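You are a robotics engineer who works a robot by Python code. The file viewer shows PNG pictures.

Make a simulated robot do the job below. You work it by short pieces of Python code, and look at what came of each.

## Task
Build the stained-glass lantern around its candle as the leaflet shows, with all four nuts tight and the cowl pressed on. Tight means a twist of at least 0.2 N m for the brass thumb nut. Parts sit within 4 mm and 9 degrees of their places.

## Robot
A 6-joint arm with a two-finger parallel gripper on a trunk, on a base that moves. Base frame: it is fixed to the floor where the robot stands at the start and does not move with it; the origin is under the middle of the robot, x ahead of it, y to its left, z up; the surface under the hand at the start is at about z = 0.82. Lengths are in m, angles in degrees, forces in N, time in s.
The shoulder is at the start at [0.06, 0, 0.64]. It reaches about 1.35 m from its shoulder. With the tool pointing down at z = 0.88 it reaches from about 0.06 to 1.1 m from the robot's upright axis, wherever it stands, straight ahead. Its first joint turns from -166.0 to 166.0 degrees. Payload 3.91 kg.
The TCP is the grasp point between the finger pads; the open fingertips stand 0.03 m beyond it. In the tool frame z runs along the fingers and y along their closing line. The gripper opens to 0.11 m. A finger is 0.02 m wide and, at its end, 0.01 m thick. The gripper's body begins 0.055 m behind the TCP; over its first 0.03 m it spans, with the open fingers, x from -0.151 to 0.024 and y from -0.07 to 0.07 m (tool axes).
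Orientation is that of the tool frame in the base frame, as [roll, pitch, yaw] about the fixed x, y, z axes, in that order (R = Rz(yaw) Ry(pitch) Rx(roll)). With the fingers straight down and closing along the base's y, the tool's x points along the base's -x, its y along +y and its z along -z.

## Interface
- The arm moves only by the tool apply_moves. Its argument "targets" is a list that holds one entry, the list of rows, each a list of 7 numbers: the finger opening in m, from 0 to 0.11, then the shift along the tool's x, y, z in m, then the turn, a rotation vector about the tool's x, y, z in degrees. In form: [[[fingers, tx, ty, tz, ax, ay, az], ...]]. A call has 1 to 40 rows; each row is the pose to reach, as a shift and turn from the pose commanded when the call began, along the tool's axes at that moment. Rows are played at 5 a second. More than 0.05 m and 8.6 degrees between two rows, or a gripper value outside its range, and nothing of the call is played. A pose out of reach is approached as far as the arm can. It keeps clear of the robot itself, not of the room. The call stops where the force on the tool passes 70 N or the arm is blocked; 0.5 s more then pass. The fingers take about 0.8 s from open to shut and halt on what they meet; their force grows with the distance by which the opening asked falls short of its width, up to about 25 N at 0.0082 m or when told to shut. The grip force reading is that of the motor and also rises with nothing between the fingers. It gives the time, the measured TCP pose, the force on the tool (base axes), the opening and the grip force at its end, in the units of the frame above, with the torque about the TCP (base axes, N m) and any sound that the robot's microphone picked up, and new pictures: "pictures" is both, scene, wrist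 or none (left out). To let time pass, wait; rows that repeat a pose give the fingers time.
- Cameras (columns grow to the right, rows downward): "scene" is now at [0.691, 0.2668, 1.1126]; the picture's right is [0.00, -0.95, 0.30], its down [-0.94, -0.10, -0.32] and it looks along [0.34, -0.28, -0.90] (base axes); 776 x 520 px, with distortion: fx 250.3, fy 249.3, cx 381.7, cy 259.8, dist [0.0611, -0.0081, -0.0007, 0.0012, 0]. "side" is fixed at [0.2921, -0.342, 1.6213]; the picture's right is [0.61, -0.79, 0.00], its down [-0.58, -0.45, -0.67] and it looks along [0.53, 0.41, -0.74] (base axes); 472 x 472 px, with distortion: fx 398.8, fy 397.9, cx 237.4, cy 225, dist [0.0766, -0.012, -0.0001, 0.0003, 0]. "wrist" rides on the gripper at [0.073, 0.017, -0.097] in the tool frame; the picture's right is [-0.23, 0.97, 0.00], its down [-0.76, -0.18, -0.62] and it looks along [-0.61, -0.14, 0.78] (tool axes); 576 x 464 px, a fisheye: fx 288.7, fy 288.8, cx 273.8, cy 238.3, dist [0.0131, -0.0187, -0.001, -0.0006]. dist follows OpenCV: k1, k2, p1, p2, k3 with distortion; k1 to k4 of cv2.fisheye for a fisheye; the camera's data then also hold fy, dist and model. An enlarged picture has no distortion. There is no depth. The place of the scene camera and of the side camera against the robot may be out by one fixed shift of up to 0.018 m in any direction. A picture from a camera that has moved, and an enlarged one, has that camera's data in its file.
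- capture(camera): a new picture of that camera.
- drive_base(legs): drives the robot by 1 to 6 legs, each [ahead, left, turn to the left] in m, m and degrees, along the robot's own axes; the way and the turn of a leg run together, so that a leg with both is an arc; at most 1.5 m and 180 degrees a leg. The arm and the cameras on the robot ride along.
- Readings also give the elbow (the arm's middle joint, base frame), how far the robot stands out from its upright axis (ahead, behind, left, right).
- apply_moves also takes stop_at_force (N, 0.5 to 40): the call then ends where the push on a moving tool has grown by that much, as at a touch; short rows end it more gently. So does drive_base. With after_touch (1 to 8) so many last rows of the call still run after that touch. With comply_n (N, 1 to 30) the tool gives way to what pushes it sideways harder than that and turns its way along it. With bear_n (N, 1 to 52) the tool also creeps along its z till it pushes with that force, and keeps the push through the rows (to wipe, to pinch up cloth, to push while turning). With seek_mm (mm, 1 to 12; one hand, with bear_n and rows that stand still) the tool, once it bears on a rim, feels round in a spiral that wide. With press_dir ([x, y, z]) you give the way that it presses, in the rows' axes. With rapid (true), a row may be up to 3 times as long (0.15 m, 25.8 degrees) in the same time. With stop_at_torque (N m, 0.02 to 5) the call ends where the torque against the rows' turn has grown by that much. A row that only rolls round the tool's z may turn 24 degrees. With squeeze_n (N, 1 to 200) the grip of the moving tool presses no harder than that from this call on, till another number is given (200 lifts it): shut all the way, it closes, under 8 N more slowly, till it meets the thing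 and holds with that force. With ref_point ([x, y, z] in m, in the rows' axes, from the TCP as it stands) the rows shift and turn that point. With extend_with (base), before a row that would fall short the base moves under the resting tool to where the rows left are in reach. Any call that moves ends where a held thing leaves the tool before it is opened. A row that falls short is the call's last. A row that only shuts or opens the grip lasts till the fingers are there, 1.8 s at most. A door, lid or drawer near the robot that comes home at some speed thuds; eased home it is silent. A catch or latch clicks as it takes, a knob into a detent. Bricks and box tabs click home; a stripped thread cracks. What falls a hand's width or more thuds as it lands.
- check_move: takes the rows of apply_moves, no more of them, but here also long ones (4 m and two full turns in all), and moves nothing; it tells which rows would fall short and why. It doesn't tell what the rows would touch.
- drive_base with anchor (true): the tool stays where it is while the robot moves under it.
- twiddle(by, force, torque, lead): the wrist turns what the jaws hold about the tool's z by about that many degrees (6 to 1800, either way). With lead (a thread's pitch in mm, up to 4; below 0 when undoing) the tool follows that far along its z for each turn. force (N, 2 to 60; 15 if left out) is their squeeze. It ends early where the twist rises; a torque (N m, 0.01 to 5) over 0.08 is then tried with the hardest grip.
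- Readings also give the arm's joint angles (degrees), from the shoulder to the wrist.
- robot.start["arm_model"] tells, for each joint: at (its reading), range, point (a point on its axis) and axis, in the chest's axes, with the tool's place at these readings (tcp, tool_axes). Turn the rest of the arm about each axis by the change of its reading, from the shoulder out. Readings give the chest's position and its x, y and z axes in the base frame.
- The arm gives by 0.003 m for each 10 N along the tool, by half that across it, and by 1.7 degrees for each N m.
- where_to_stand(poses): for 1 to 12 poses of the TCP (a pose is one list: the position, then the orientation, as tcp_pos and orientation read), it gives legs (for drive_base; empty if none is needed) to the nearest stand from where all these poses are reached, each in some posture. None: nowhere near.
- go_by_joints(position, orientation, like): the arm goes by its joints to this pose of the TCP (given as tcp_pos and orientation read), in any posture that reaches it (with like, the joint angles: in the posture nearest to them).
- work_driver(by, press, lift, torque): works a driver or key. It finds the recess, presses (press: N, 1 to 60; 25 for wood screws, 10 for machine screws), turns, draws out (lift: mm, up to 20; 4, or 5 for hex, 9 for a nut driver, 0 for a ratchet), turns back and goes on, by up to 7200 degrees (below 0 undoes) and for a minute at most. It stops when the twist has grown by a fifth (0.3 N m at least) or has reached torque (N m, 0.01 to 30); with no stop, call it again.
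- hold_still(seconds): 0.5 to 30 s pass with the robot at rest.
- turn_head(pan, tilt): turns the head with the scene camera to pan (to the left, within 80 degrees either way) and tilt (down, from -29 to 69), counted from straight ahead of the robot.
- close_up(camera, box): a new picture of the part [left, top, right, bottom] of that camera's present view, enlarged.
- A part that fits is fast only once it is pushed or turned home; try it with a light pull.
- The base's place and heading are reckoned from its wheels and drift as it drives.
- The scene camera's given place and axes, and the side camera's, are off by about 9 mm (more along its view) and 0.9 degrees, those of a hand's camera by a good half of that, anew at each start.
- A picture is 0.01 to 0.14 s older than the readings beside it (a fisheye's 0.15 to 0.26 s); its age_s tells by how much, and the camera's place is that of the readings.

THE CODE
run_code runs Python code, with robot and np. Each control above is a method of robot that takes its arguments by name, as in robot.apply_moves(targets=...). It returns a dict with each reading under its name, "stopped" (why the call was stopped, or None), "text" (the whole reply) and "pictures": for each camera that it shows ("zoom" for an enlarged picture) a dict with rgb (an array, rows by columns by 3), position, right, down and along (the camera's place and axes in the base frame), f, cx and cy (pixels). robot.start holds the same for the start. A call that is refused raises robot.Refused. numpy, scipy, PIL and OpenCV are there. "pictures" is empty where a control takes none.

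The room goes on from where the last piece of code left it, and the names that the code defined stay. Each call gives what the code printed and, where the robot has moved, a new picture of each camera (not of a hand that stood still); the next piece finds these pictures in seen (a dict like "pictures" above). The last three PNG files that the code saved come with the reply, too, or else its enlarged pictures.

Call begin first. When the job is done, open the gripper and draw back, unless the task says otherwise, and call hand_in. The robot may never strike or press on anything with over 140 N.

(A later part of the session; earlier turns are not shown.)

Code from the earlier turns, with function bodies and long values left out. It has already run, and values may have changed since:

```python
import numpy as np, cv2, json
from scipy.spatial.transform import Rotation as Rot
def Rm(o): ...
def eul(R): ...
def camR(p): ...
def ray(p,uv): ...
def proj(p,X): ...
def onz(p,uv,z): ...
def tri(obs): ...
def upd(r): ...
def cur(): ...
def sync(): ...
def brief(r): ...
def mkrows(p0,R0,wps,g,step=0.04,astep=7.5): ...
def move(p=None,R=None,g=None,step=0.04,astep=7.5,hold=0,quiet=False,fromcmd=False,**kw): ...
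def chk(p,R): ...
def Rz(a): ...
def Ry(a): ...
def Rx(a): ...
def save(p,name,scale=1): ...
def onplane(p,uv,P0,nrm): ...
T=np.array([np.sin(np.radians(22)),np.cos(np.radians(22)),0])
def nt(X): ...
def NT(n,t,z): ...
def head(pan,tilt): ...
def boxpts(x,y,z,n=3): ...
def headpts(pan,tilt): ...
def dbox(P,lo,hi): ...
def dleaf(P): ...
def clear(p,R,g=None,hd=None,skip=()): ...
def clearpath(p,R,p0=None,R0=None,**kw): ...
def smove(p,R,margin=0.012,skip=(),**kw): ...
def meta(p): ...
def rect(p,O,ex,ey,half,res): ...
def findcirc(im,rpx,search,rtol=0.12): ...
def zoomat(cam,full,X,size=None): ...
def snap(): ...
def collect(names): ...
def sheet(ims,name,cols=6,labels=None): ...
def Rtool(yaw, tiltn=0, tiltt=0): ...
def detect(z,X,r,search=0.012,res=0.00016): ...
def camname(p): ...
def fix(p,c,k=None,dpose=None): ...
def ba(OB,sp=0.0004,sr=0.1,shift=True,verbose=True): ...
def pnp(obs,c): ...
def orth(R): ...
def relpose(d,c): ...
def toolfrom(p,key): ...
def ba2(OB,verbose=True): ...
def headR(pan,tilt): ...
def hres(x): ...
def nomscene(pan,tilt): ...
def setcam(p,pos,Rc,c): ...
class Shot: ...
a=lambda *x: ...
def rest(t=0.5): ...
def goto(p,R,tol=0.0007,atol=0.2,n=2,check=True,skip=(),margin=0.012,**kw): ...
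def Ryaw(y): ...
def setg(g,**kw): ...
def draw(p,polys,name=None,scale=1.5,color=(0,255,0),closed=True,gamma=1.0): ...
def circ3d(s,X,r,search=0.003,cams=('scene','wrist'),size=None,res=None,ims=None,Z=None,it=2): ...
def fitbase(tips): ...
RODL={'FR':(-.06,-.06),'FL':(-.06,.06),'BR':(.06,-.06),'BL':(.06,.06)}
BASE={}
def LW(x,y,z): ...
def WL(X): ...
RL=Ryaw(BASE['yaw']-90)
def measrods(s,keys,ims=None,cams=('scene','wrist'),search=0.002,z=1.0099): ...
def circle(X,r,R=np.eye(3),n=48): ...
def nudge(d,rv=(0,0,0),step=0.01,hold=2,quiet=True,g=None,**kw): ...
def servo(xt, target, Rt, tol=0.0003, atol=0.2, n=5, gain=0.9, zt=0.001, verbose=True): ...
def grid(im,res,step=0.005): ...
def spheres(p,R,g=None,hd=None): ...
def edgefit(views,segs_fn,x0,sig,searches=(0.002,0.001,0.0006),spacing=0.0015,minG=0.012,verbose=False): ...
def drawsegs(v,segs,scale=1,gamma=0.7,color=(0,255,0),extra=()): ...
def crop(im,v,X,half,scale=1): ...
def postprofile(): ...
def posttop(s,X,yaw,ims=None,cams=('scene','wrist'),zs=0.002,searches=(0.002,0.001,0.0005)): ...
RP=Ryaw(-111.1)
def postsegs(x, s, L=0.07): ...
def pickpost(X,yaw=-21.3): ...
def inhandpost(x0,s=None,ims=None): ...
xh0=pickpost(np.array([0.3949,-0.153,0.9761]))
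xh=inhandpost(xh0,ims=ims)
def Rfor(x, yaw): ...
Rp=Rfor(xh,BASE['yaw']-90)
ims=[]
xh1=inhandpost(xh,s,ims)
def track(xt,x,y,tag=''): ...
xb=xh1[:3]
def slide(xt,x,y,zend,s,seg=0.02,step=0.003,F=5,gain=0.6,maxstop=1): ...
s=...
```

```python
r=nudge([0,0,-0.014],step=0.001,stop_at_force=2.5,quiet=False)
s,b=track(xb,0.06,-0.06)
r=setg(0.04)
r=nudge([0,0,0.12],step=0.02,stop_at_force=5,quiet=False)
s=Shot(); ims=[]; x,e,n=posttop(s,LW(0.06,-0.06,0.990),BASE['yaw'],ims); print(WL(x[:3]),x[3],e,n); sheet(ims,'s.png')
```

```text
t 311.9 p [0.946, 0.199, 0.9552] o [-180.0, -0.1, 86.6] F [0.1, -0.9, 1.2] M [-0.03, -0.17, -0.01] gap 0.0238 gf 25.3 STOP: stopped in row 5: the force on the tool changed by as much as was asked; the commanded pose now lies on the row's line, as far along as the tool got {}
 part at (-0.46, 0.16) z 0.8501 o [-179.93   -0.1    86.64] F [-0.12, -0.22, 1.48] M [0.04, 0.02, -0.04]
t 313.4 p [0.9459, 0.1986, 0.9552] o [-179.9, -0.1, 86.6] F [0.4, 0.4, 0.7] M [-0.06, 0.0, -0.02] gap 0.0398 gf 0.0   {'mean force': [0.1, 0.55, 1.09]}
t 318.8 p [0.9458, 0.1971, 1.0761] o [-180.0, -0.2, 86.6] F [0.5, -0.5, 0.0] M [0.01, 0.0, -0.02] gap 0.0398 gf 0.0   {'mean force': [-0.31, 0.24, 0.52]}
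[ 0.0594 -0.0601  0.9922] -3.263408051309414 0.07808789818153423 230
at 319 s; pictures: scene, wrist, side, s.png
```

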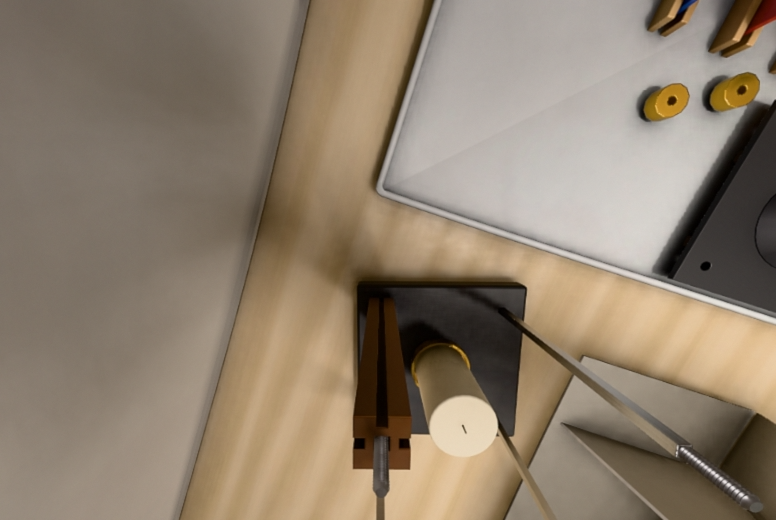

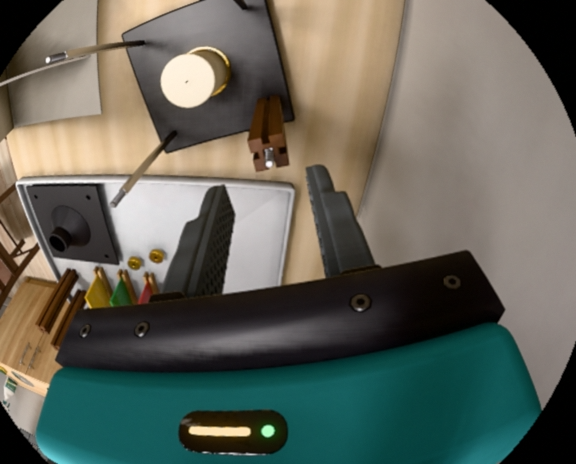

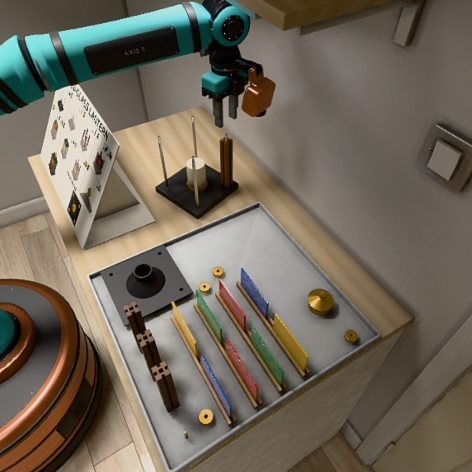

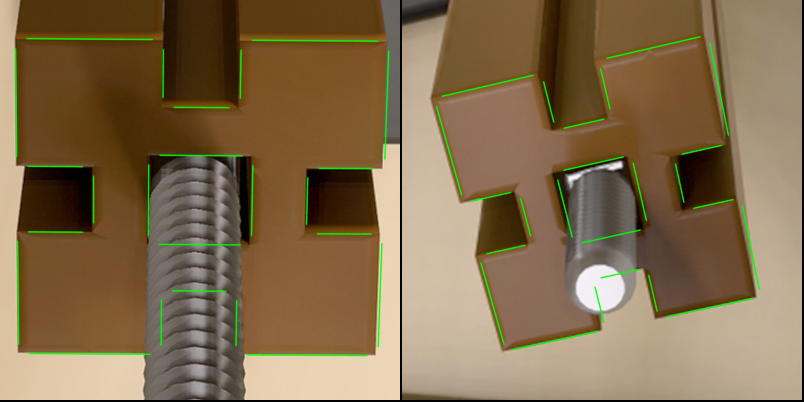

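```python
def getpost(X):
    p,R=cur()
    smove(LW(0,-0.17,1.09),R,quiet=True) if abs(eul(R)[2]-87)<30 else None
    smove(NT(0.55,0.25,1.09),RP,quiet=True)
    goto(np.r_[X[:2]+0.03*T[:2],1.08],RP,g=0.06,n=0)
    s=Shot(); x,e,n=posttop(s,X,-21.3); print('top',x,e,n); assert e<0.2 and n>150 and abs(x[2]-0.976)<0.001
    xh0=pickpost(x[:3],x[3]); xh=inhandpost(xh0); xh[5]*=0.5; xh[4]=(xh[4]+xh0[4])/2
    return xh
def hoverpost(xh,key,hy):
    x,y=RODL[key]; Rp=Rfor(xh,BASE['yaw']+hy)
    goto(LW(x+0.022,y,1.121),Rp,step=0.02,margin=0.008,n=1)
    s=Shot(); t_=measrods(s,[key]); xh1=inhandpost(xh,s); xb=xh1[:3]; tip=t_[key]
    assert np.linalg.norm(WL(tip)[:2]-[x,y])<0.0012 and abs(tip[2]-1.01)<0.0012
    tip=(tip+LW(x,y,1.01))/2; x,y=WL(tip)[:2]
    r=nudge(LW(x,y,1.0155)-s.world(xb),step=0.006,stop_at_force=4); assert not r['stopped']
    s=servo(xb,LW(x,y,1.0145),Rp,tol=0.0006,atol=0.35,n=5,gain=0.6,zt=0.0012)
    r=nudge([0,0,-0.012],step=0.001,stop_at_force=3,quiet=False)
    s,b=track(xb,x,y)
    return s,xb,x,y,r
def seatpost(s,xb,x,y,key):
    s=slide(xb,x,y,0.975,s,seg=0.014,step=0.0015,F=4); assert s.world(xb)[2]<0.978
    s=slide(xb,x,y,0.8525,s,seg=0.025,step=0.003,F=6); assert s.world(xb)[2]<0.856
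    setg(0.04)
    r=nudge([0,0,0.125],step=0.02,stop_at_force=5,quiet=False)
    s=Shot(); ims=[]; x,e,n=posttop(s,LW(*RODL[key],0.992),BASE['yaw'],ims); print('seated',WL(x[:3]),x[3],e,n); sheet(ims,'s.png')
xh=getpost(np.array([0.4184,-0.0925,0.9761]))
Rp=Rfor(xh,BASE['yaw']-90)
r=smove(NT(0.55,0.25,1.12),Rp,step=0.03,quiet=True)
r=smove(LW(-0.04,-0.16,1.12),Rp,step=0.03,quiet=True)
s,xb,x,y,r=hoverpost(xh,'FR',-90)
```

```text
t 324.8 p [0.4303, -0.0612, 1.0789] o [-179.8, 0.1, 69.0] F [-0.1, -0.3, -0.2] M [0.01, 0.0, -0.01] gap 0.0594 gf 0.0   {'mean force': [-0.72, -0.36, -0.08]}
top [  0.418   -0.0924   0.9757 -21.0652] 0.08090936176191549 239
t 328.0 p [0.4173, -0.0919, 1.0205] o [179.8, 0.0, 68.9] F [0.7, 0.2, -0.5] M [-0.01, 0.0, -0.05] gap 0.0594 gf 0.1   {'mean force': [0.05, 0.13, -0.14]}
check [  0.4179  -0.092    0.9761 -21.0937] 0.043948568487490666 120
check2 [  0.4179  -0.092    0.9761 -21.2829] 0.08130570736528432 119
  servo [-0.33  0.58 -4.94] [ 0.06  0.11 -0.04]
  servo [ 0.49 -0.13 -0.19] [0.03 0.1  0.02]
  servo [ 0.49 -0.09 -0.28] [0.04 0.11 0.02]
t 337.9 p [0.4178, -0.0917, 0.9327] o [179.9, -0.1, 68.9] F [0.6, 0.1, 0.4] M [0.02, 0.03, 0.01] gap 0.0237 gf 25.0   {'mean force': [-0.11, -0.06, -0.28]}
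grasp bottom [-0.0001 -0.      0.1083] top [ 0.0001  0.0001 -0.0437]
t 341.7 p [0.4179, -0.0928, 1.1171] o [179.9, -0.1, 68.9] F [-0.1, 0.2, -1.5] M [-0.01, 0.02, -0.04] gap 0.0237 gf 25.5   {'mean force': [-0.36, 0.36, 0.46]}
inhand [  0.028    0.0852 105.4166] [ 0.0298 -0.6947 -0.7178] 0.08097647347272133 314
t 349.3 p [0.8507, 0.2039, 1.1216] o [-179.7, -0.1, 87.1] F [0.0, 0.6, -0.5] M [-0.04, -0.01, 0.01] gap 0.0237 gf 24.4   {'mean force': [0.32, -0.01, -0.16]}
FR off mm [ 0.24 -0.2   0.67] e 0.24 r 2.06
inhand [  0.0326   0.0768 105.2435] [-0.0757 -0.3867 -0.9378] 0.04884091315900173 328
  servo [ 0.87 -0.32 -0.32] [ 0.28 -0.4  -0.36]
  servo [-0.24 -0.55 -0.27] [-0.13 -0.15  0.18]
t 356.6 p [0.8258, 0.2025, 1.1077] o [-180.0, -0.4, 86.6] F [0.2, -0.4, 0.2] M [0.02, 0.01, 0.0] gap 0.0237 gf 25.0   {'mean force': [-0.32, -0.32, -0.3]}
 part at (-0.65, -0.20) z 1.0028 o [-179.86   -0.47   86.58] F [-0.06, 0.24, -0.29] M [-0.01, -0.03, -0.02]
at 357 s; pictures: scene, wrist, side, s.png
```

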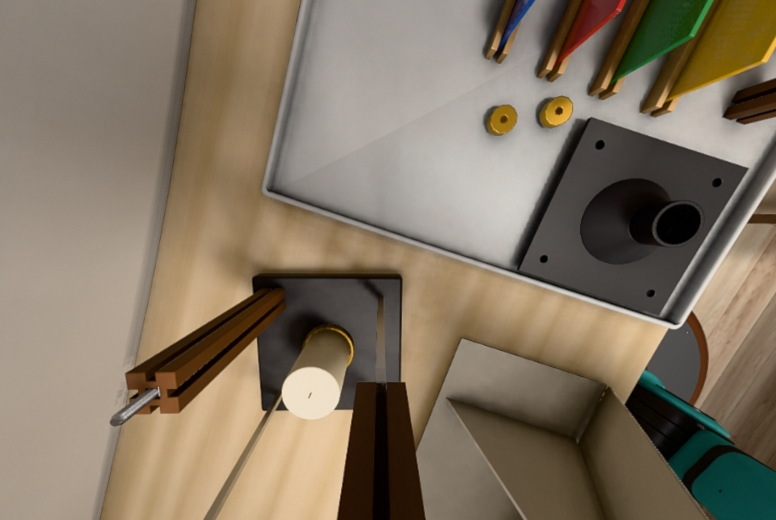

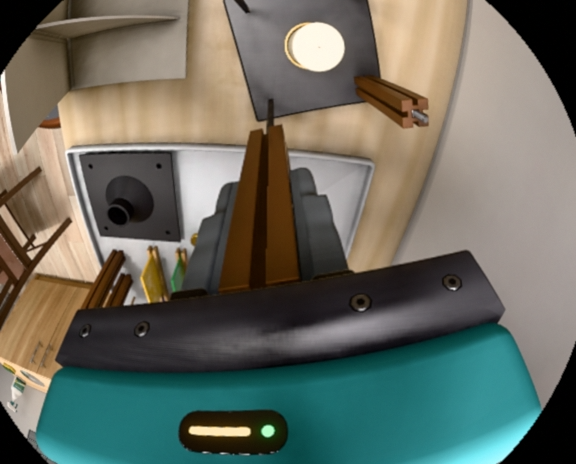

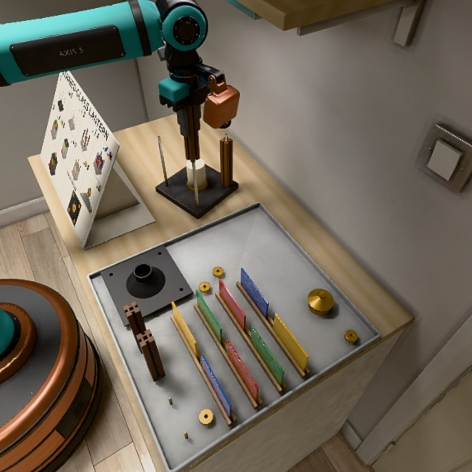

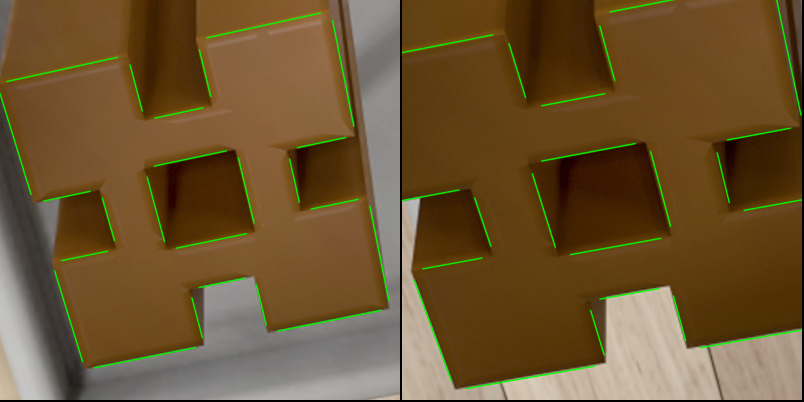

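```python
print(clear(LW(-0.06,-0.06,0.957),Rp,skip=('rods',)))
seatpost(s,xb,x,y,'FR')
def hoverpost(xh,key,hy,off):
    x,y=RODL[key]; Rp=Rfor(xh,BASE['yaw']+hy)
    goto(LW(x+off,y,1.121),Rp,step=0.02,margin=0.008,n=1)
    s=Shot(); t_=measrods(s,[key]); xh1=inhandpost(xh,s); xb=xh1[:3]; tip=t_[key]
    assert np.linalg.norm(WL(tip)[:2]-[x,y])<0.0012 and abs(tip[2]-1.01)<0.0012
    tip=(tip+LW(x,y,1.01))/2; x,y=WL(tip)[:2]
    r=nudge(LW(x,y,1.0155)-s.world(xb),step=0.006,stop_at_force=4); assert not r['stopped']
    s=servo(xb,LW(x,y,1.0145),Rp,tol=0.0006,atol=0.35,n=5,gain=0.6,zt=0.0012)
    r=nudge([0,0,-0.012],step=0.001,stop_at_force=3,quiet=False)
    s,b=track(xb,x,y)
    return s,xb,x,y,r
xh=getpost(np.array([0.4420,-0.0315,0.9761]))
r=smove(NT(0.60,0.30,1.12),Rfor(xh,-90),step=0.03,quiet=True)
r=smove(NT(0.62,0.33,1.12),Rfor(xh,0),quiet=True)
Rp=Rfor(xh,BASE['yaw']+90)
r=smove(LW(0,-0.17,1.12),Rp,step=0.03,quiet=True)
r=smove(LW(0,0.06,1.121),Rp,step=0.02); print(r['joint angles'])
s,xb,x,y,r=hoverpost(xh,'BL',90,-0.022)
```

```text
[(0.042, 'fore', 'leaflet'), (0.082, 'body', 'leaflet'), (0.105, 'fing', 'table')]
 part at (0.09, 0.64) z 0.9893 o [-179.86   -0.46   86.58] F [-0.29, -0.09, -0.66] M [-0.05, 0.06, -0.01]
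 part at (-0.30, 0.59) z 0.9750 o [-179.9    -0.47   86.57] F [-0.18, -0.69, -0.62] M [-0.03, -0.02, -0.02]
 part at (0.05, 0.52) z 0.9490 o [-179.87   -0.5    86.56] F [-0.5, -0.12, -0.51] M [0.01, 0.0, 0.01]
 part at (0.07, 0.51) z 0.9257 o [-179.63   -0.55   86.59] F [-3.06, 0.88, 0.89] M [0.03, 0.14, 0.02]
 part at (-0.07, 0.58) z 0.9003 o [-179.85   -0.56   86.65] F [-0.95, 5.56, 1.86] M [0.04, 0.01, 0.0]
STOP part at (0.04, 0.39) z 0.8809 o [-179.86   -0.41   86.57] F [-1.62, 0.05, -1.12] M [-0.05, 0.02, 0.02]
Traceback (most recent call last):
  File "code58", line 2, in <module>
    seatpost(s,xb,x,y,'FR')
    ~~~~~~~~^^^^^^^^^^^^^^^
  File "code57", line 23, in seatpost
    s=slide(xb,x,y,0.8525,s,seg=0.025,step=0.003,F=6); assert s.world(xb)[2]<0.856
                                                              ^^^^^^^^^^^^^^^^^^^^
AssertionError
at 375 s; pictures: scene, wrist, side
```

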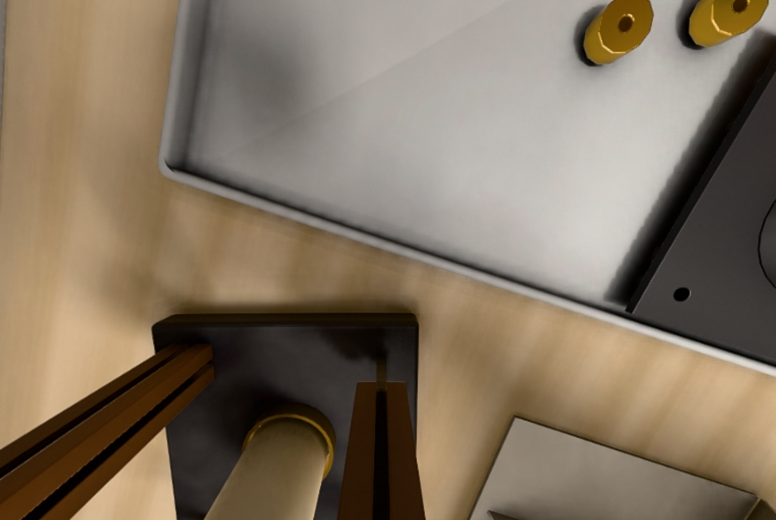

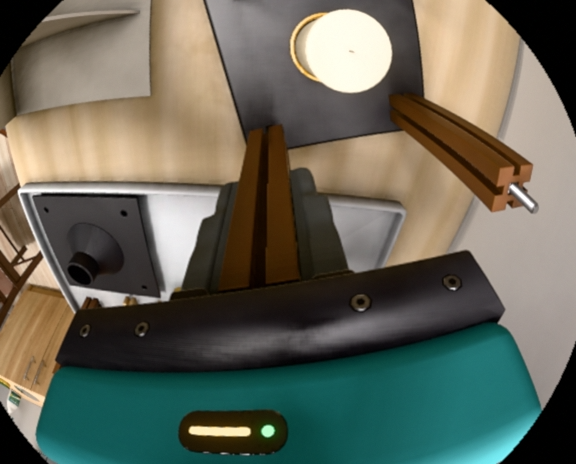

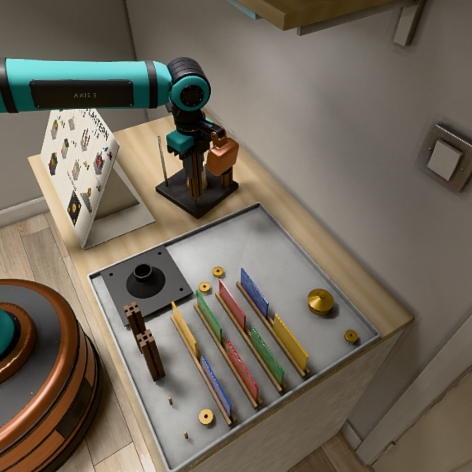

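```python
def slidef(xt,x,y,zend,s,seg=0.02,step=0.003,F=6,maxstop=3):
    stops=0
    while True:
        b=s.world(xt)
        if b[2]<zend+0.0012: break
        dz=max(zend-b[2],-seg); f=np.array(s.r['mean force'])[:2]
        d=np.clip(f*0.00013,-0.0008,0.0008) if np.linalg.norm(f)>0.9 else np.zeros(2)
        r=nudge([d[0],d[1],dz],step=step,stop_at_force=F,hold=1)
        s,b=track(xt,x,y,'STOP' if r['stopped'] else '')
        if r['stopped']:
            stops+=1
            if stops>=maxstop: break
    return s
def finishpost(s,xb,x,y,key):
    s=slidef(xb,x,y,0.8525,s,seg=0.018); assert s.world(xb)[2]<0.856
    setg(0.04)
    r=nudge([0,0,0.125],step=0.02,stop_at_force=5,quiet=False)
    s=Shot(); ims=[]; x,e,n=posttop(s,LW(*RODL[key],0.992),BASE['yaw'],ims); print('seated',WL(x[:3]),x[3],e,n); sheet(ims,'s.png')
    return s
def seatpost(s,xb,x,y,key):
    s=slide(xb,x,y,0.975,s,seg=0.014,step=0.0015,F=4); assert s.world(xb)[2]<0.978
    return finishpost(s,xb,x,y,key)
s,b=track(xb,x,y)
s=finishpost(s,xb,x,y,'FR')
r=goto(LW(0,0.03,1.10),RL,g=0.11,n=0)
s=Shot(); ims=[]; t_=measrods(s,['FR','BR','FL','BL'],ims); print(fitbase(t_),BASE); sheet(ims,'u1.png',cols=8)
```

```text
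part at (0.04, 0.39) z 0.8809 o [-179.87   -0.41   86.58] F [-2.81, -0.16, -0.89] M [-0.02, 0.01, 0.04]
STOP part at (-0.21, 0.48) z 0.8690 o [-179.87   -0.43   86.59] F [-0.04, -0.24, -0.57] M [-0.09, -0.01, -0.01]
 part at (-0.14, 0.29) z 0.8524 o [-179.92   -0.34   86.6 ] F [-0.59, 2.94, 0.81] M [-0.08, -0.03, 0.0]
t 381.5 p [0.8263, 0.2034, 0.9569] o [-179.8, -0.4, 86.6] F [-0.1, -0.3, 0.2] M [0.0, -0.01, 0.02] gap 0.0399 gf 0.1   {'mean force': [-0.01, 0.69, 0.03]}
t 387.2 p [0.8263, 0.2025, 1.0834] o [-179.8, -0.4, 86.6] F [-0.1, 1.3, 0.8] M [0.0, -0.02, -0.01] gap 0.0399 gf 0.1   {'mean force': [-0.28, -0.07, 0.29]}
seated [-0.0601 -0.0599  0.9925] -2.8209061031716867 0.06593570898247769 222
t 389.0 p [0.893, 0.294, 1.0991] o [179.9, 0.0, 87.1] F [-0.4, -0.5, 0.1] M [0.02, 0.02, 0.0] gap 0.11 gf 0.1   {'mean force': [0.62, 0.88, 0.33]}
FR off mm [0.29 0.58 0.09] e 0.20 r 1.96
BR off mm [0.   0.63 0.55] e 0.08 r 1.96
FL off mm [0.38 0.42 0.31] e 0.20 r 1.97
BL off mm [0.14 0.29 0.3 ] e 0.18 r 1.98
(array([0.8896, 0.2611]), np.float64(-2.9239372449181484), array([0.1406, 0.2509, 0.1694, 0.1827])) {'c': array([0.8894, 0.2607]), 'yaw': np.float64(-2.8873925162274716)}
at 390 s; pictures: scene, wrist, side, s.png, u1.png
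```

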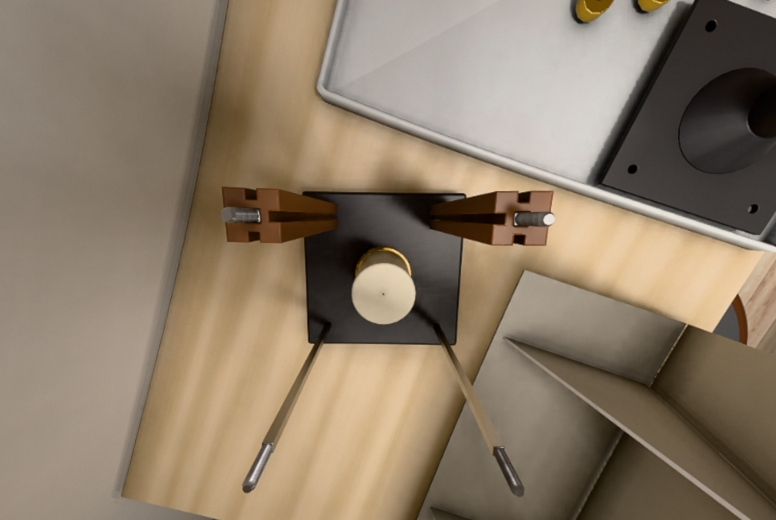

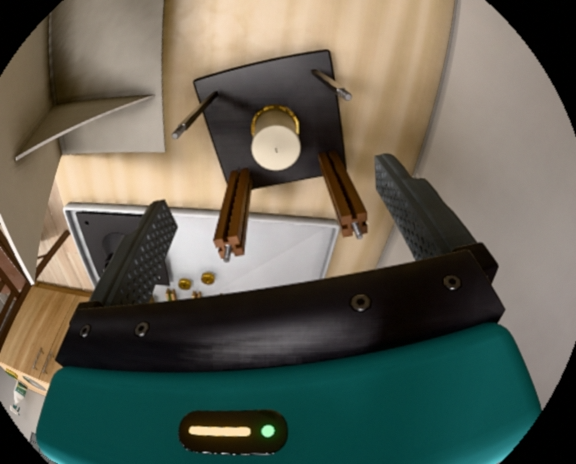

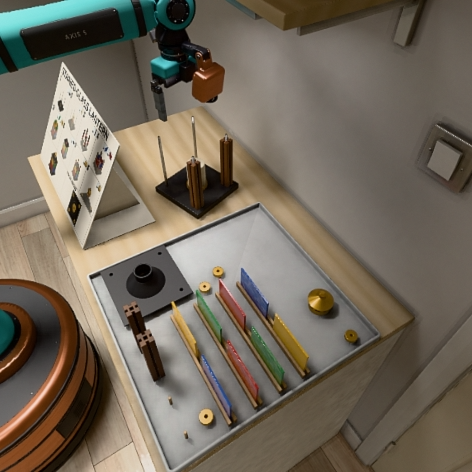

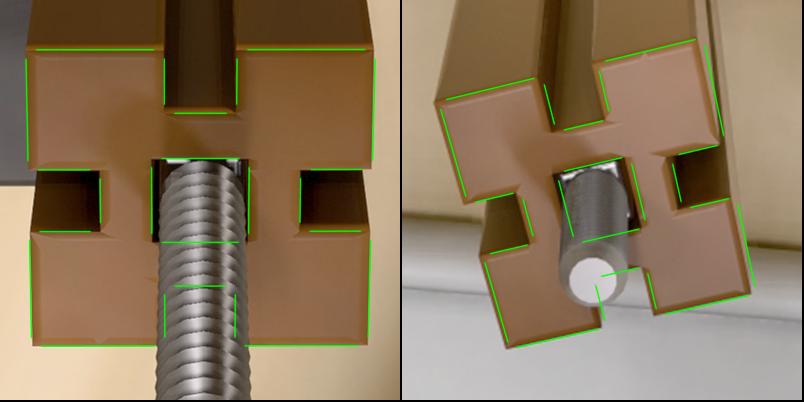

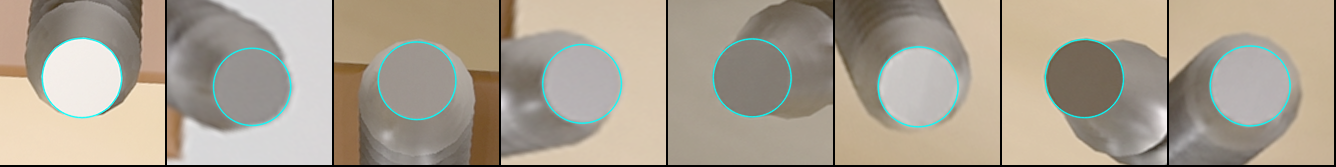

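```python
BASE.update(c=np.array([0.8895,0.2609]),yaw=-2.91)
def hoverpost(xh,key,hy,off):
    x,y=RODL[key]; Rp=Rfor(xh,BASE['yaw']+hy)
    goto(LW(x+off,y,1.121),Rp,step=0.02,margin=0.008,n=1)
    s=Shot(); t_=measrods(s,[key]); xh1=inhandpost(xh,s); xb=xh1[:3]; tip=t_[key]
    assert np.linalg.norm(WL(tip)[:2]-[x,y])<0.0012 and abs(tip[2]-1.01)<0.0012
    tip=(tip+LW(x,y,1.01))/2; x,y=WL(tip)[:2]
    r=nudge(LW(x,y,1.0155)-s.world(xb),step=0.006,stop_at_force=4); assert not r['stopped']
    s=servo(xb,LW(x,y,1.0145),Rp,tol=0.0006,atol=0.35,n=5,gain=0.6,zt=0.0012)
    r=nudge([0,0,-0.012],step=0.001,stop_at_force=3,quiet=False)
    s,b=track(xb,x,y)
    return s,xb,x,y,r
xh=getpost(np.array([0.4420,-0.0315,0.9761]))
xh[4]=np.clip(xh[4],-0.2,0.2)
r=smove(NT(0.60,0.30,1.12),Rfor(xh,-90),step=0.03,quiet=True)
r=smove(NT(0.62,0.33,1.12),Rfor(xh,0),quiet=True)
Rp=Rfor(xh,BASE['yaw']+90)
r=goto(LW(0,-0.17,1.122),Rp,step=0.03,n=1)
r=smove(LW(0,0.06,1.121),Rp,step=0.02); print(r['joint angles'])
s,xb,x,y,r=hoverpost(xh,'BL',90,-0.022)
```

```text
t 394.8 p [0.4522, 0.0002, 1.0808] o [179.6, 0.0, 68.7] F [0.3, 0.4, 0.7] M [0.01, 0.0, -0.03] gap 0.0594 gf 0.1   {'mean force': [-1.19, -0.23, -0.09]}
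top [  0.442   -0.0311   0.9759 -21.2026] 0.0965681417612179 240
t 397.1 p [0.4427, -0.0313, 1.02] o [179.9, 0.0, 68.9] F [-0.3, 0.5, 0.7] M [0.02, -0.03, -0.02] gap 0.0594 gf 0.0   {'mean force': [0.3, 0.3, 0.58]}
check [  0.4416  -0.0313   0.9761 -21.0991] 0.05180407063924826 120
check2 [  0.4415  -0.0316   0.9761 -21.1192] 0.05925998519171451 119
  servo [ 0.01 -0.6  -5.5 ] [0.01 0.02 0.01]
  servo [ 0.28 -0.79 -1.34] [0.   0.06 0.01]
  servo [0.04 0.68 0.52] [ 0.   -0.01  0.03]
  servo [-0.79 -0.25  0.43] [-0.    0.03  0.05]
t 408.0 p [0.4427, -0.0308, 0.931] o [-180.0, -0.1, 68.9] F [0.3, -0.2, 1.5] M [-0.04, 0.02, 0.0] gap 0.0237 gf 24.8   {'mean force': [-0.08, 0.04, 0.44]}
grasp bottom [-0.0007 -0.0004  0.1072] top [-0.0005 -0.0006 -0.0448]
t 411.8 p [0.442, -0.0313, 1.1165] o [-180.0, -0.1, 68.9] F [-0.5, 0.0, -0.6] M [-0.01, -0.02, -0.02] gap 0.0237 gf 24.8   {'mean force': [0.4, 0.22, 0.27]}
inhand [ -0.7148   0.0791 105.0508] [-0.1064 -0.3717 -0.9891] 0.05495463316330766 320
t 421.8 p [0.8799, 0.0912, 1.1229] o [180.0, -0.4, -93.3] F [0.2, 0.2, -0.7] M [-0.03, -0.01, 0.0] gap 0.0237 gf 25.9   {'mean force': [-0.17, -0.15, 0.11]}
t 424.8 p [0.8942, 0.3188, 1.1204] o [180.0, -0.5, -93.3] F [-1.0, 0.2, -0.2] M [-0.02, 0.03, 0.0] gap 0.0237 gf 25.2   {}
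[-0.5, 7.9, 0.0, 75.6, -0.5, 96.2, -108.9]
t 426.6 p [0.9297, 0.3176, 1.1213] o [-179.8, -0.1, -93.5] F [0.6, 0.0, 0.1] M [-0.02, 0.01, 0.02] gap 0.0237 gf 25.0   {'mean force': [0.18, 0.07, -0.62]}
BL off mm [-0.03 -0.88  0.73] e 0.29 r 1.95
inhand [ -0.6359   0.117  104.9195] [-0.094  -0.3534 -1.1823] 0.030715890714113868 328
  servo [ 0.97 -1.2  -0.11] [-0.2   0.1   0.06]
  servo [ 0.9  -1.03 -0.06] [-0.2   0.1   0.06]
  servo [-0.14  0.5  -0.66] [-0.2   0.09  0.05]
t 434.8 p [0.9517, 0.3167, 1.1087] o [-179.9, -0.1, -93.5] F [-0.9, 0.9, -0.1] M [0.03, -0.01, 0.03] gap 0.0237 gf 25.5   {'mean force': [0.05, -0.14, 0.05]}
 part at (-0.05, -0.26) z 1.0036 o [-179.82    0.04  -93.48] F [-0.06, 0.0, -0.2] M [-0.02, -0.01, -0.02]
at 435 s; pictures: scene, wrist, side, s.png
```

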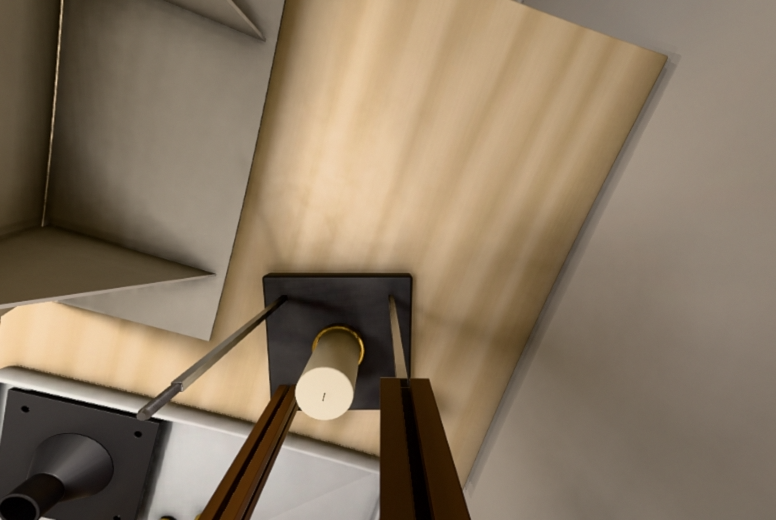

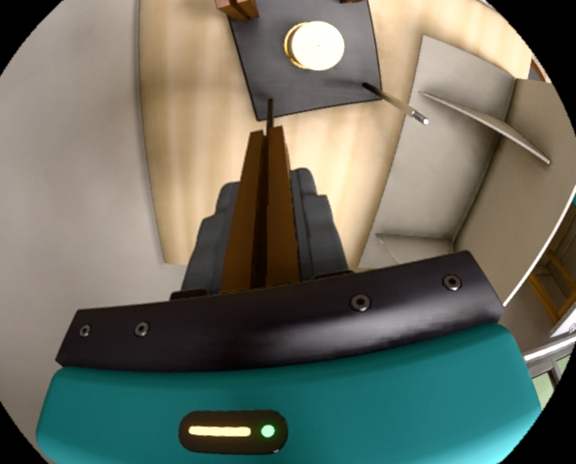

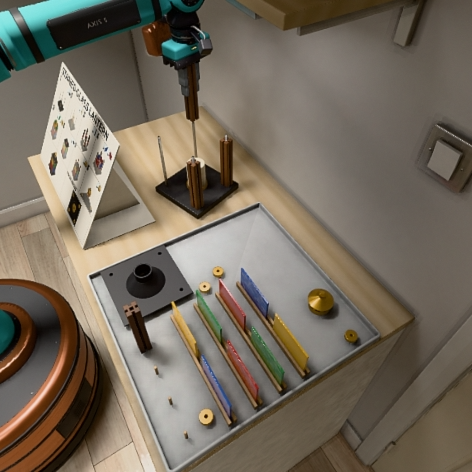

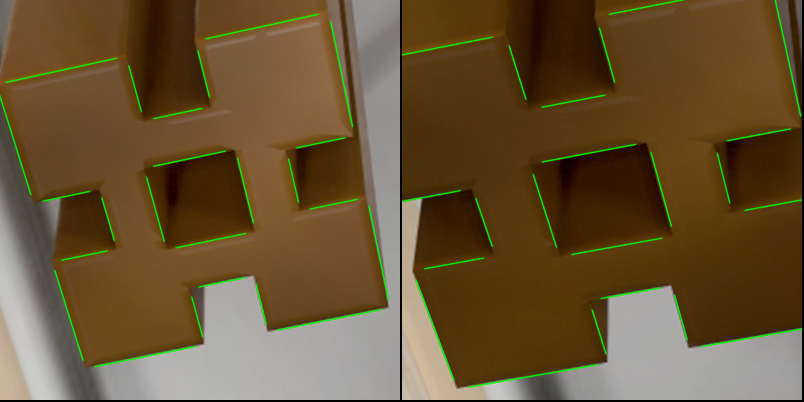

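```python
print(clear(LW(0.06,0.06,0.957),Rp,skip=('rods',)),clear(LW(-0.06,0.06,0.957),Rp,skip=('rods',)))
s=seatpost(s,xb,x,y,'BL')
r=smove(LW(0,-0.17,1.10),Rp,quiet=True)
r=smove(NT(0.62,0.30,1.10),Ryaw(0),quiet=True)
r=smove(NT(0.58,0.27,1.10),Ryaw(-80),quiet=True)
xh=getpost(np.array([0.4654,0.0293,0.9761]))
xh[4]=np.clip(xh[4],-0.2,0.2)
r=smove(NT(0.60,0.30,1.12),Rfor(xh,-90),step=0.03,quiet=True)
r=smove(NT(0.62,0.33,1.12),Rfor(xh,0),quiet=True)
Rp=Rfor(xh,BASE['yaw']+90)
r=goto(LW(0,-0.17,1.122),Rp,step=0.03,n=1)
r=smove(LW(0,0.06,1.121),Rp,step=0.02); print(r['joint angles'])
s,xb,x,y,r=hoverpost(xh,'FL',90,0.022)
```

```text
[(0.05, 'fore', 'leaflet'), (0.105, 'fing', 'table'), (0.11, 'body', 'wall')] [(0.032, 'head', 'leaflet'), (0.036, 'fore', 'leaflet'), (0.042, 'body', 'leaflet')]
 part at (-0.20, 0.49) z 0.9899 o [-179.83    0.06  -93.47] F [0.37, 0.36, -0.33] M [-0.01, 0.01, -0.02]
 part at (0.19, -0.43) z 0.9748 o [-179.87    0.09  -93.49] F [0.28, 0.3, -0.22] M [0.04, 0.06, 0.01]
 part at (0.59, -0.06) z 0.9584 o [-179.85   -0.01  -93.46] F [-0.07, 0.19, -0.01] M [0.0, 0.04, -0.02]
 part at (-0.11, -0.51) z 0.9395 o [-179.79    0.09  -93.46] F [0.47, 0.76, -0.52] M [0.02, 0.01, 0.0]
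 part at (0.81, -0.16) z 0.9207 o [-179.86    0.08  -93.45] F [-0.32, 0.13, -0.34] M [0.01, 0.04, 0.02]
 part at (0.50, -0.16) z 0.9032 o [-179.82    0.02  -93.47] F [0.01, 0.28, -0.36] M [-0.04, 0.0, 0.0]
 part at (0.23, -0.49) z 0.8856 o [-179.83   -0.01  -93.49] F [-0.15, 0.59, -0.41] M [0.0, 0.02, 0.03]
 part at (0.15, 0.57) z 0.8673 o [-179.85   -0.05  -93.48] F [-0.21, -0.69, -0.34] M [-0.05, -0.02, 0.0]
 part at (0.16, 0.07) z 0.8531 o [-179.93    0.    -93.43] F [-2.74, 1.03, 0.53] M [0.0, 0.09, 0.01]
t 458.3 p [0.9545, 0.3161, 0.9579] o [179.9, 0.0, -93.4] F [-1.1, 0.3, 0.5] M [-0.03, -0.01, 0.0] gap 0.04 gf 0.0   {'mean force': [-0.32, 0.22, 0.2]}
t 463.9 p [0.9546, 0.3178, 1.0827] o [179.9, 0.0, -93.4] F [-0.4, 0.5, 0.8] M [-0.02, 0.02, 0.04] gap 0.04 gf 0.0   {'mean force': [-0.27, 0.06, -0.07]}
seated [0.0603 0.0595 0.9918] -2.6833771048755173 0.047651738129128554 207
t 478.3 p [0.4759, 0.0555, 1.0808] o [-179.6, 0.0, 69.1] F [-0.1, 0.7, -0.3] M [0.01, -0.02, -0.01] gap 0.0595 gf 0.1   {'mean force': [-1.07, 0.5, -0.2]}
top [  0.4655   0.0287   0.9759 -21.3041] 0.08657181282670331 223
t 481.1 p [0.466, 0.0288, 1.0205] o [-179.9, -0.2, 68.5] F [0.2, -0.7, 0.6] M [-0.02, -0.04, -0.01] gap 0.0595 gf 0.1   {'mean force': [0.46, -0.28, -0.17]}
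check [  0.4647   0.0293   0.9761 -21.1298] 0.05865959302534958 120
check2 [  0.4651   0.0292   0.9761 -21.2241] 0.06182732323127633 120
  servo [-0.24 -0.55 -4.52] [ 0.18  0.22 -0.22]
  servo [ 0.4  -0.03 -0.11] [-0.05 -0.2   0.24]
t 489.4 p [0.4639, 0.0295, 0.9318] o [-180.0, -0.1, 68.7] F [0.9, -0.9, 1.2] M [-0.1, -0.09, -0.02] gap 0.0237 gf 25.2   {'mean force': [0.69, -0.45, 0.68]}
grasp bottom [-0.      0.0004  0.1079] top [ 0.0001  0.0002 -0.0441]
t 493.2 p [0.4643, 0.0298, 1.1171] o [-179.7, -0.1, 68.5] F [0.3, -0.2, -0.5] M [0.01, 0.0, 0.01] gap 0.0237 gf 25.3   {'mean force': [-0.86, -0.08, 0.16]}
inhand [ -0.3797   0.2139 105.8926] [-0.1454 -0.5254 -1.0059] 0.0448298523948422 322
t 502.5 p [0.8822, 0.0919, 1.1219] o [179.9, -0.3, -93.4] F [-0.6, -1.1, -0.5] M [-0.02, 0.05, 0.01] gap 0.0237 gf 24.8   {'mean force': [0.22, 0.16, -0.42]}
t 506.2 p [0.8907, 0.3198, 1.1213] o [179.9, -0.3, -93.4] F [-0.9, 0.0, 0.5] M [0.01, 0.01, 0.02] gap 0.0237 gf 24.8   {}
[-0.3, 7.6, 0.0, 75.9, -0.3, 96.2, -109.1]
t 508.1 p [0.8557, 0.3229, 1.1222] o [-179.6, -0.3, -93.3] F [0.4, 0.4, -0.5] M [0.01, -0.02, -0.01] gap 0.0237 gf 24.5   {'mean force': [0.42, 0.33, -0.38]}
FL off mm [ 0.17 -0.49  0.49] e 0.25 r 2.01
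inhand [ -0.2573   0.2032 105.7999] [-0.1396 -0.4851 -1.0872] 0.03963219246604239 330
  servo [-0.08  0.41 -0.52] [ 0.07  0.27 -0.05]
t 513.6 p [0.8319, 0.3233, 1.1091] o [-179.6, -0.2, -93.3] F [-0.3, -0.1, -1.2] M [0.0, 0.04, 0.0] gap 0.0237 gf 25.3   {'mean force': [-0.59, 0.44, -0.33]}
 part at (-0.09, -0.37) z 1.0032 o [-179.57   -0.24  -93.34] F [0.04, 0.12, 0.07] M [-0.03, 0.0, 0.0]
at 514 s; pictures: scene, wrist, side, s.png
```

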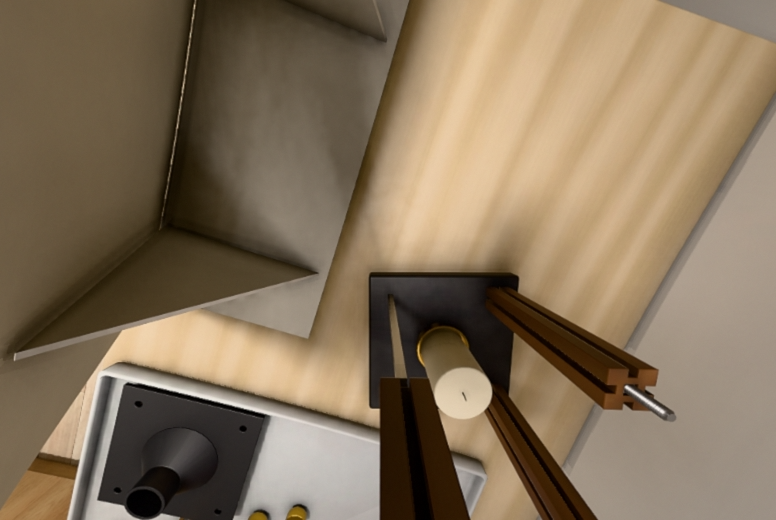

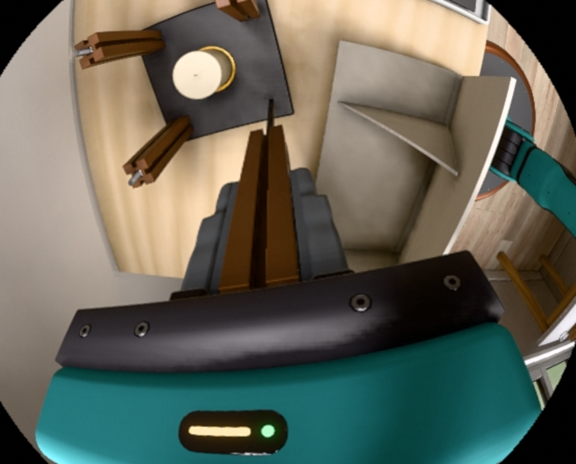

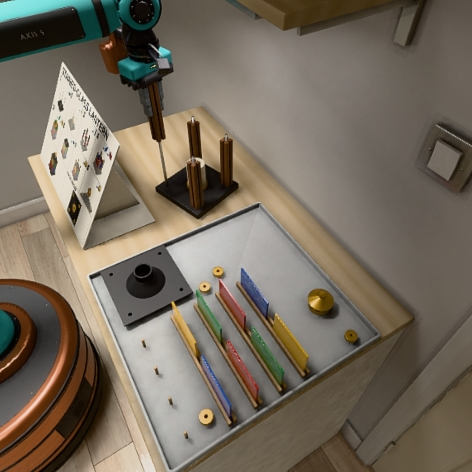

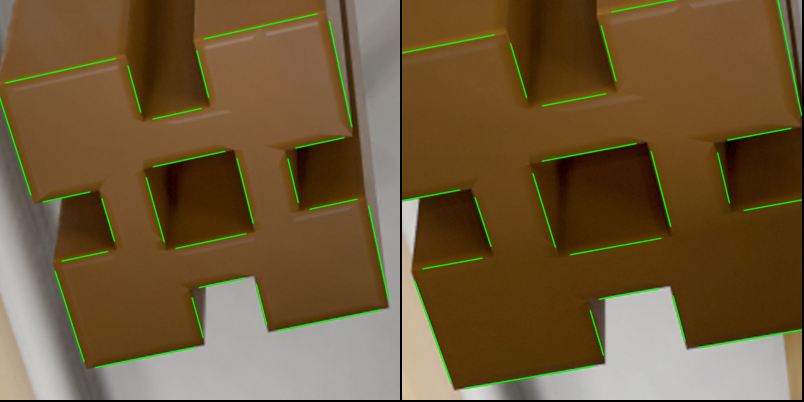

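```python
print([nt(onz(s.w,u,z_)) for u in[(514,78),(442,250)] for z_ in(1.085,1.095)])
s=seatpost(s,xb,x,y,'FL')
r=smove(LW(0,-0.17,1.10),Rp,quiet=True)
r=smove(NT(0.64,0.33,1.10),Ryaw(0),quiet=True)
r=smove(NT(0.66,0.36,1.10),RL,quiet=True)
r=goto(LW(0,0.03,1.10),RL,g=0.11,n=0)
def measposts(s,ims=None):
    out={}
    for k in RODL:
        x,e,n=posttop(s,LW(*RODL[k],0.992),BASE['yaw'],ims); out[k]=x; print(k,((WL(x[:3])-np.r_[RODL[k],0.992])*1000).round(2),'yaw %.2f'%(x[3]-BASE['yaw']),'e %.2f'%e,n)
    return out
s=Shot(); ims=[]; PO=measposts(s,ims); t_=measrods(s,RODL); print(fitbase(t_),BASE); sheet([cv2.resize(i,(300,300)) for i in ims],'u1.png',cols=4)
```

```text
[array([0.5347, 0.5199, 1.085 ]), array([0.5445, 0.5215, 1.095 ]), array([0.5374, 0.6349, 1.085 ]), array([0.547 , 0.6271, 1.095 ])]
 part at (0.38, -0.38) z 0.9890 o [-179.54   -0.23  -93.32] F [0.36, 0.26, -0.43] M [0.02, 0.0, 0.02]
 part at (-0.10, -0.40) z 0.9752 o [179.98  -0.16 -93.34] F [0.0, 0.2, -0.98] M [-0.01, 0.04, 0.02]
 part at (-0.12, 0.03) z 0.9569 o [179.93  -0.15 -93.34] F [-0.02, 0.15, -0.3] M [0.02, 0.0, 0.02]
 part at (-0.03, -0.14) z 0.9397 o [179.97  -0.18 -93.32] F [0.35, -0.04, -0.57] M [0.02, 0.01, 0.03]
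 part at (0.09, -0.33) z 0.9215 o [179.74  -0.18 -93.36] F [-2.59, 0.41, 0.39] M [0.04, 0.07, -0.04]
 part at (-0.01, -0.01) z 0.9022 o [179.96  -0.21 -93.36] F [0.03, 0.28, -0.49] M [-0.01, 0.01, -0.01]
 part at (-0.25, -0.35) z 0.8854 o [179.95  -0.18 -93.36] F [0.56, 0.03, -0.14] M [0.01, 0.0, -0.02]
 part at (-0.06, 0.31) z 0.8672 o [-179.99   -0.17  -93.3 ] F [-1.0, -2.1, 0.31] M [0.0, 0.0, -0.01]
 part at (0.01, -0.27) z 0.8530 o [179.95  -0.2  -93.3 ] F [-0.53, -0.55, -0.59] M [0.01, -0.01, 0.03]
t 537.1 p [0.8318, 0.3238, 0.9594] o [179.8, -0.2, -93.2] F [-0.2, -0.3, -0.3] M [0.0, 0.01, -0.01] gap 0.0397 gf 0.1   {'mean force': [0.22, 0.03, -0.34]}
t 542.8 p [0.8336, 0.3214, 1.0839] o [179.8, -0.2, -93.2] F [0.0, -0.7, -0.6] M [0.01, 0.0, 0.02] gap 0.0397 gf 0.1   {'mean force': [-0.26, -0.26, 0.34]}
seated [-0.0601  0.0595  0.9922] -3.179842591572677 0.07347765328210246 221
t 554.7 p [0.8888, 0.29, 1.0985] o [-179.7, 0.5, 87.5] F [-0.8, 0.7, -0.3] M [0.03, 0.0, -0.01] gap 0.1098 gf 0.1   {'mean force': [0.16, 0.29, 0.38]}
FR [-0.11 -0.05  0.22] yaw 0.30 e 0.06 214
FL [-0.14 -0.1   0.16] yaw -0.46 e 0.12 230
BR [-0.63  0.28  0.4 ] yaw -0.29 e 0.11 234
BL [-0.05 -0.31  0.17] yaw 0.18 e 0.04 231
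FR off mm [-0.1  -0.03  0.32] e 0.23 r 1.97
FL off mm [-0.09 -0.19  0.51] e 0.23 r 1.99
BR off mm [-0.38  0.11  0.79] e 0.10 r 1.96
BL off mm [-0.26 -0.36  0.62] e 0.05 r 2.10
(array([0.8893, 0.2608]), np.float64(-2.93097236260126), array([0.1406, 0.1372, 0.2917, 0.2281])) {'c': array([0.8895, 0.2609]), 'yaw': -2.91}
at 555 s; pictures: scene, wrist, side, s.png, u1.png
```

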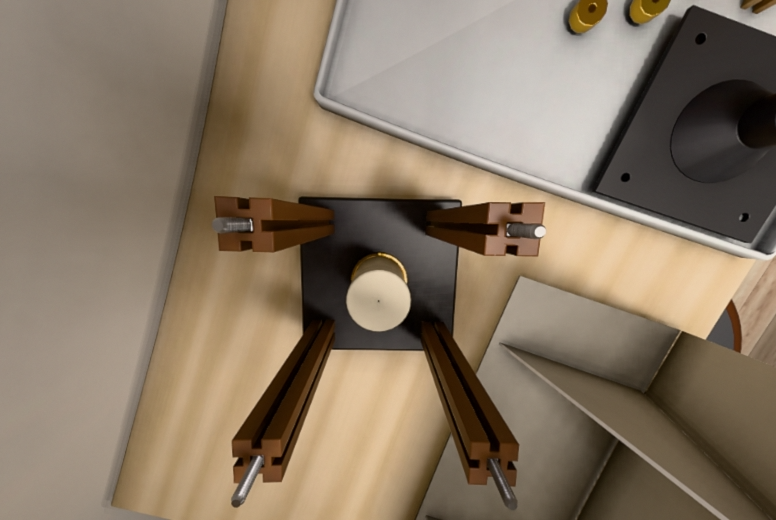

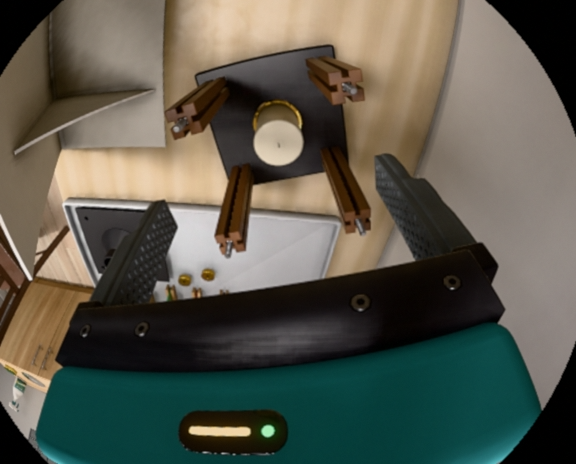

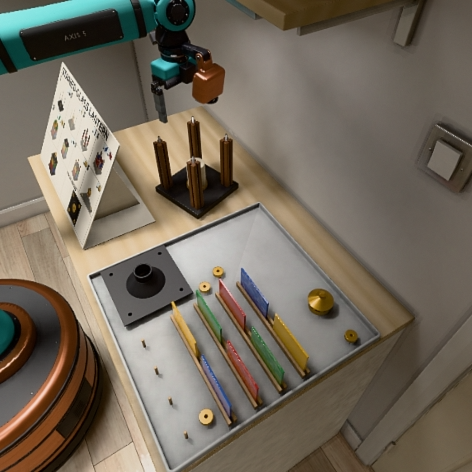

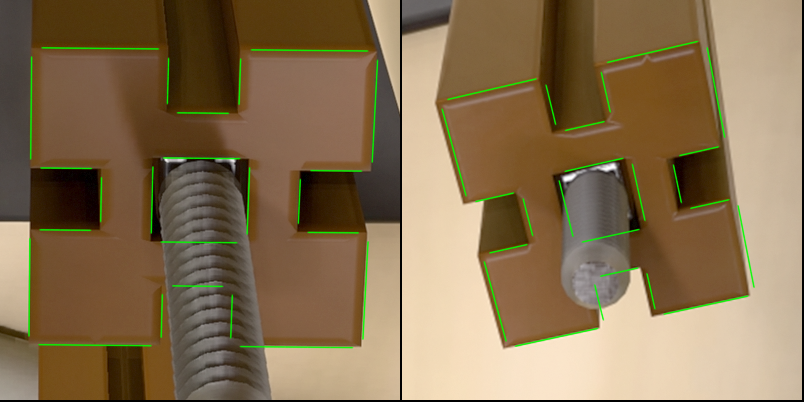

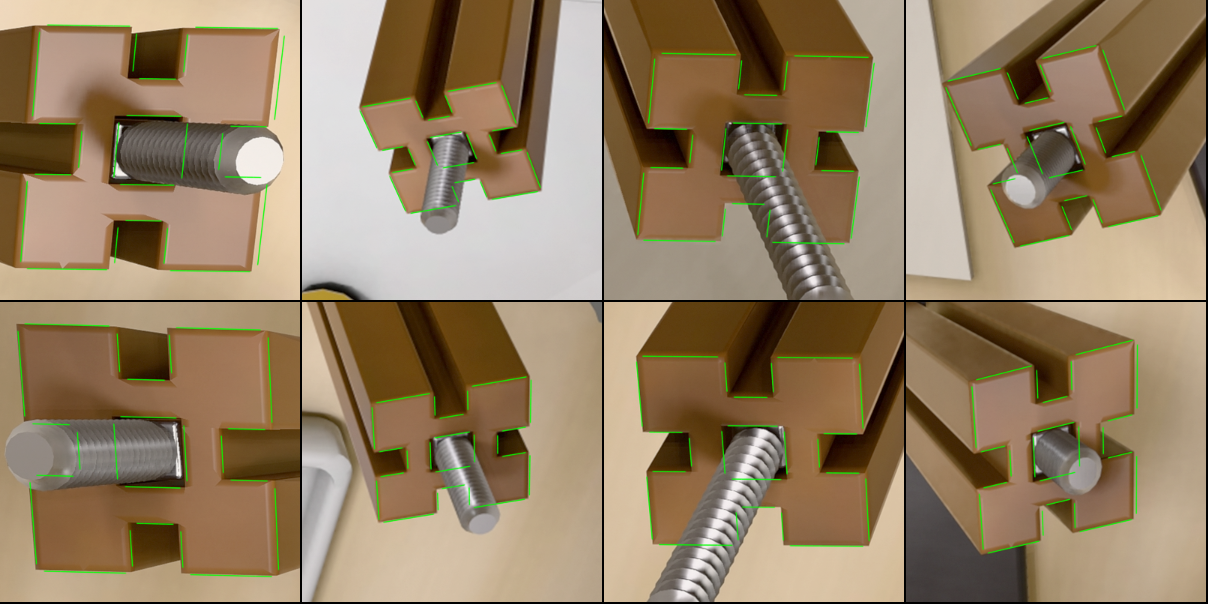

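```python
BASE.update(c=np.array([0.8894,0.2608]),yaw=-2.92)
r=smove(NT(0.66,0.40,1.11),RL,quiet=True)
r=smove(NT(0.52,0.36,1.16),Ryaw(-60),quiet=True)
r=smove(NT(0.46,0.42,1.21),Ryaw(-22),quiet=True)
s=Shot(); X0=NT(0.54,0.52,1.09)
z1=s.zoom('scene',X0,120); z2=s.zoom('wrist',X0,100)
sheet([draw(z1,[X0[None]],scale=1),draw(z2,[X0[None]],scale=1)],'u1.png')
```

```text
at 562 s; pictures: scene, wrist, side, u1.png
```

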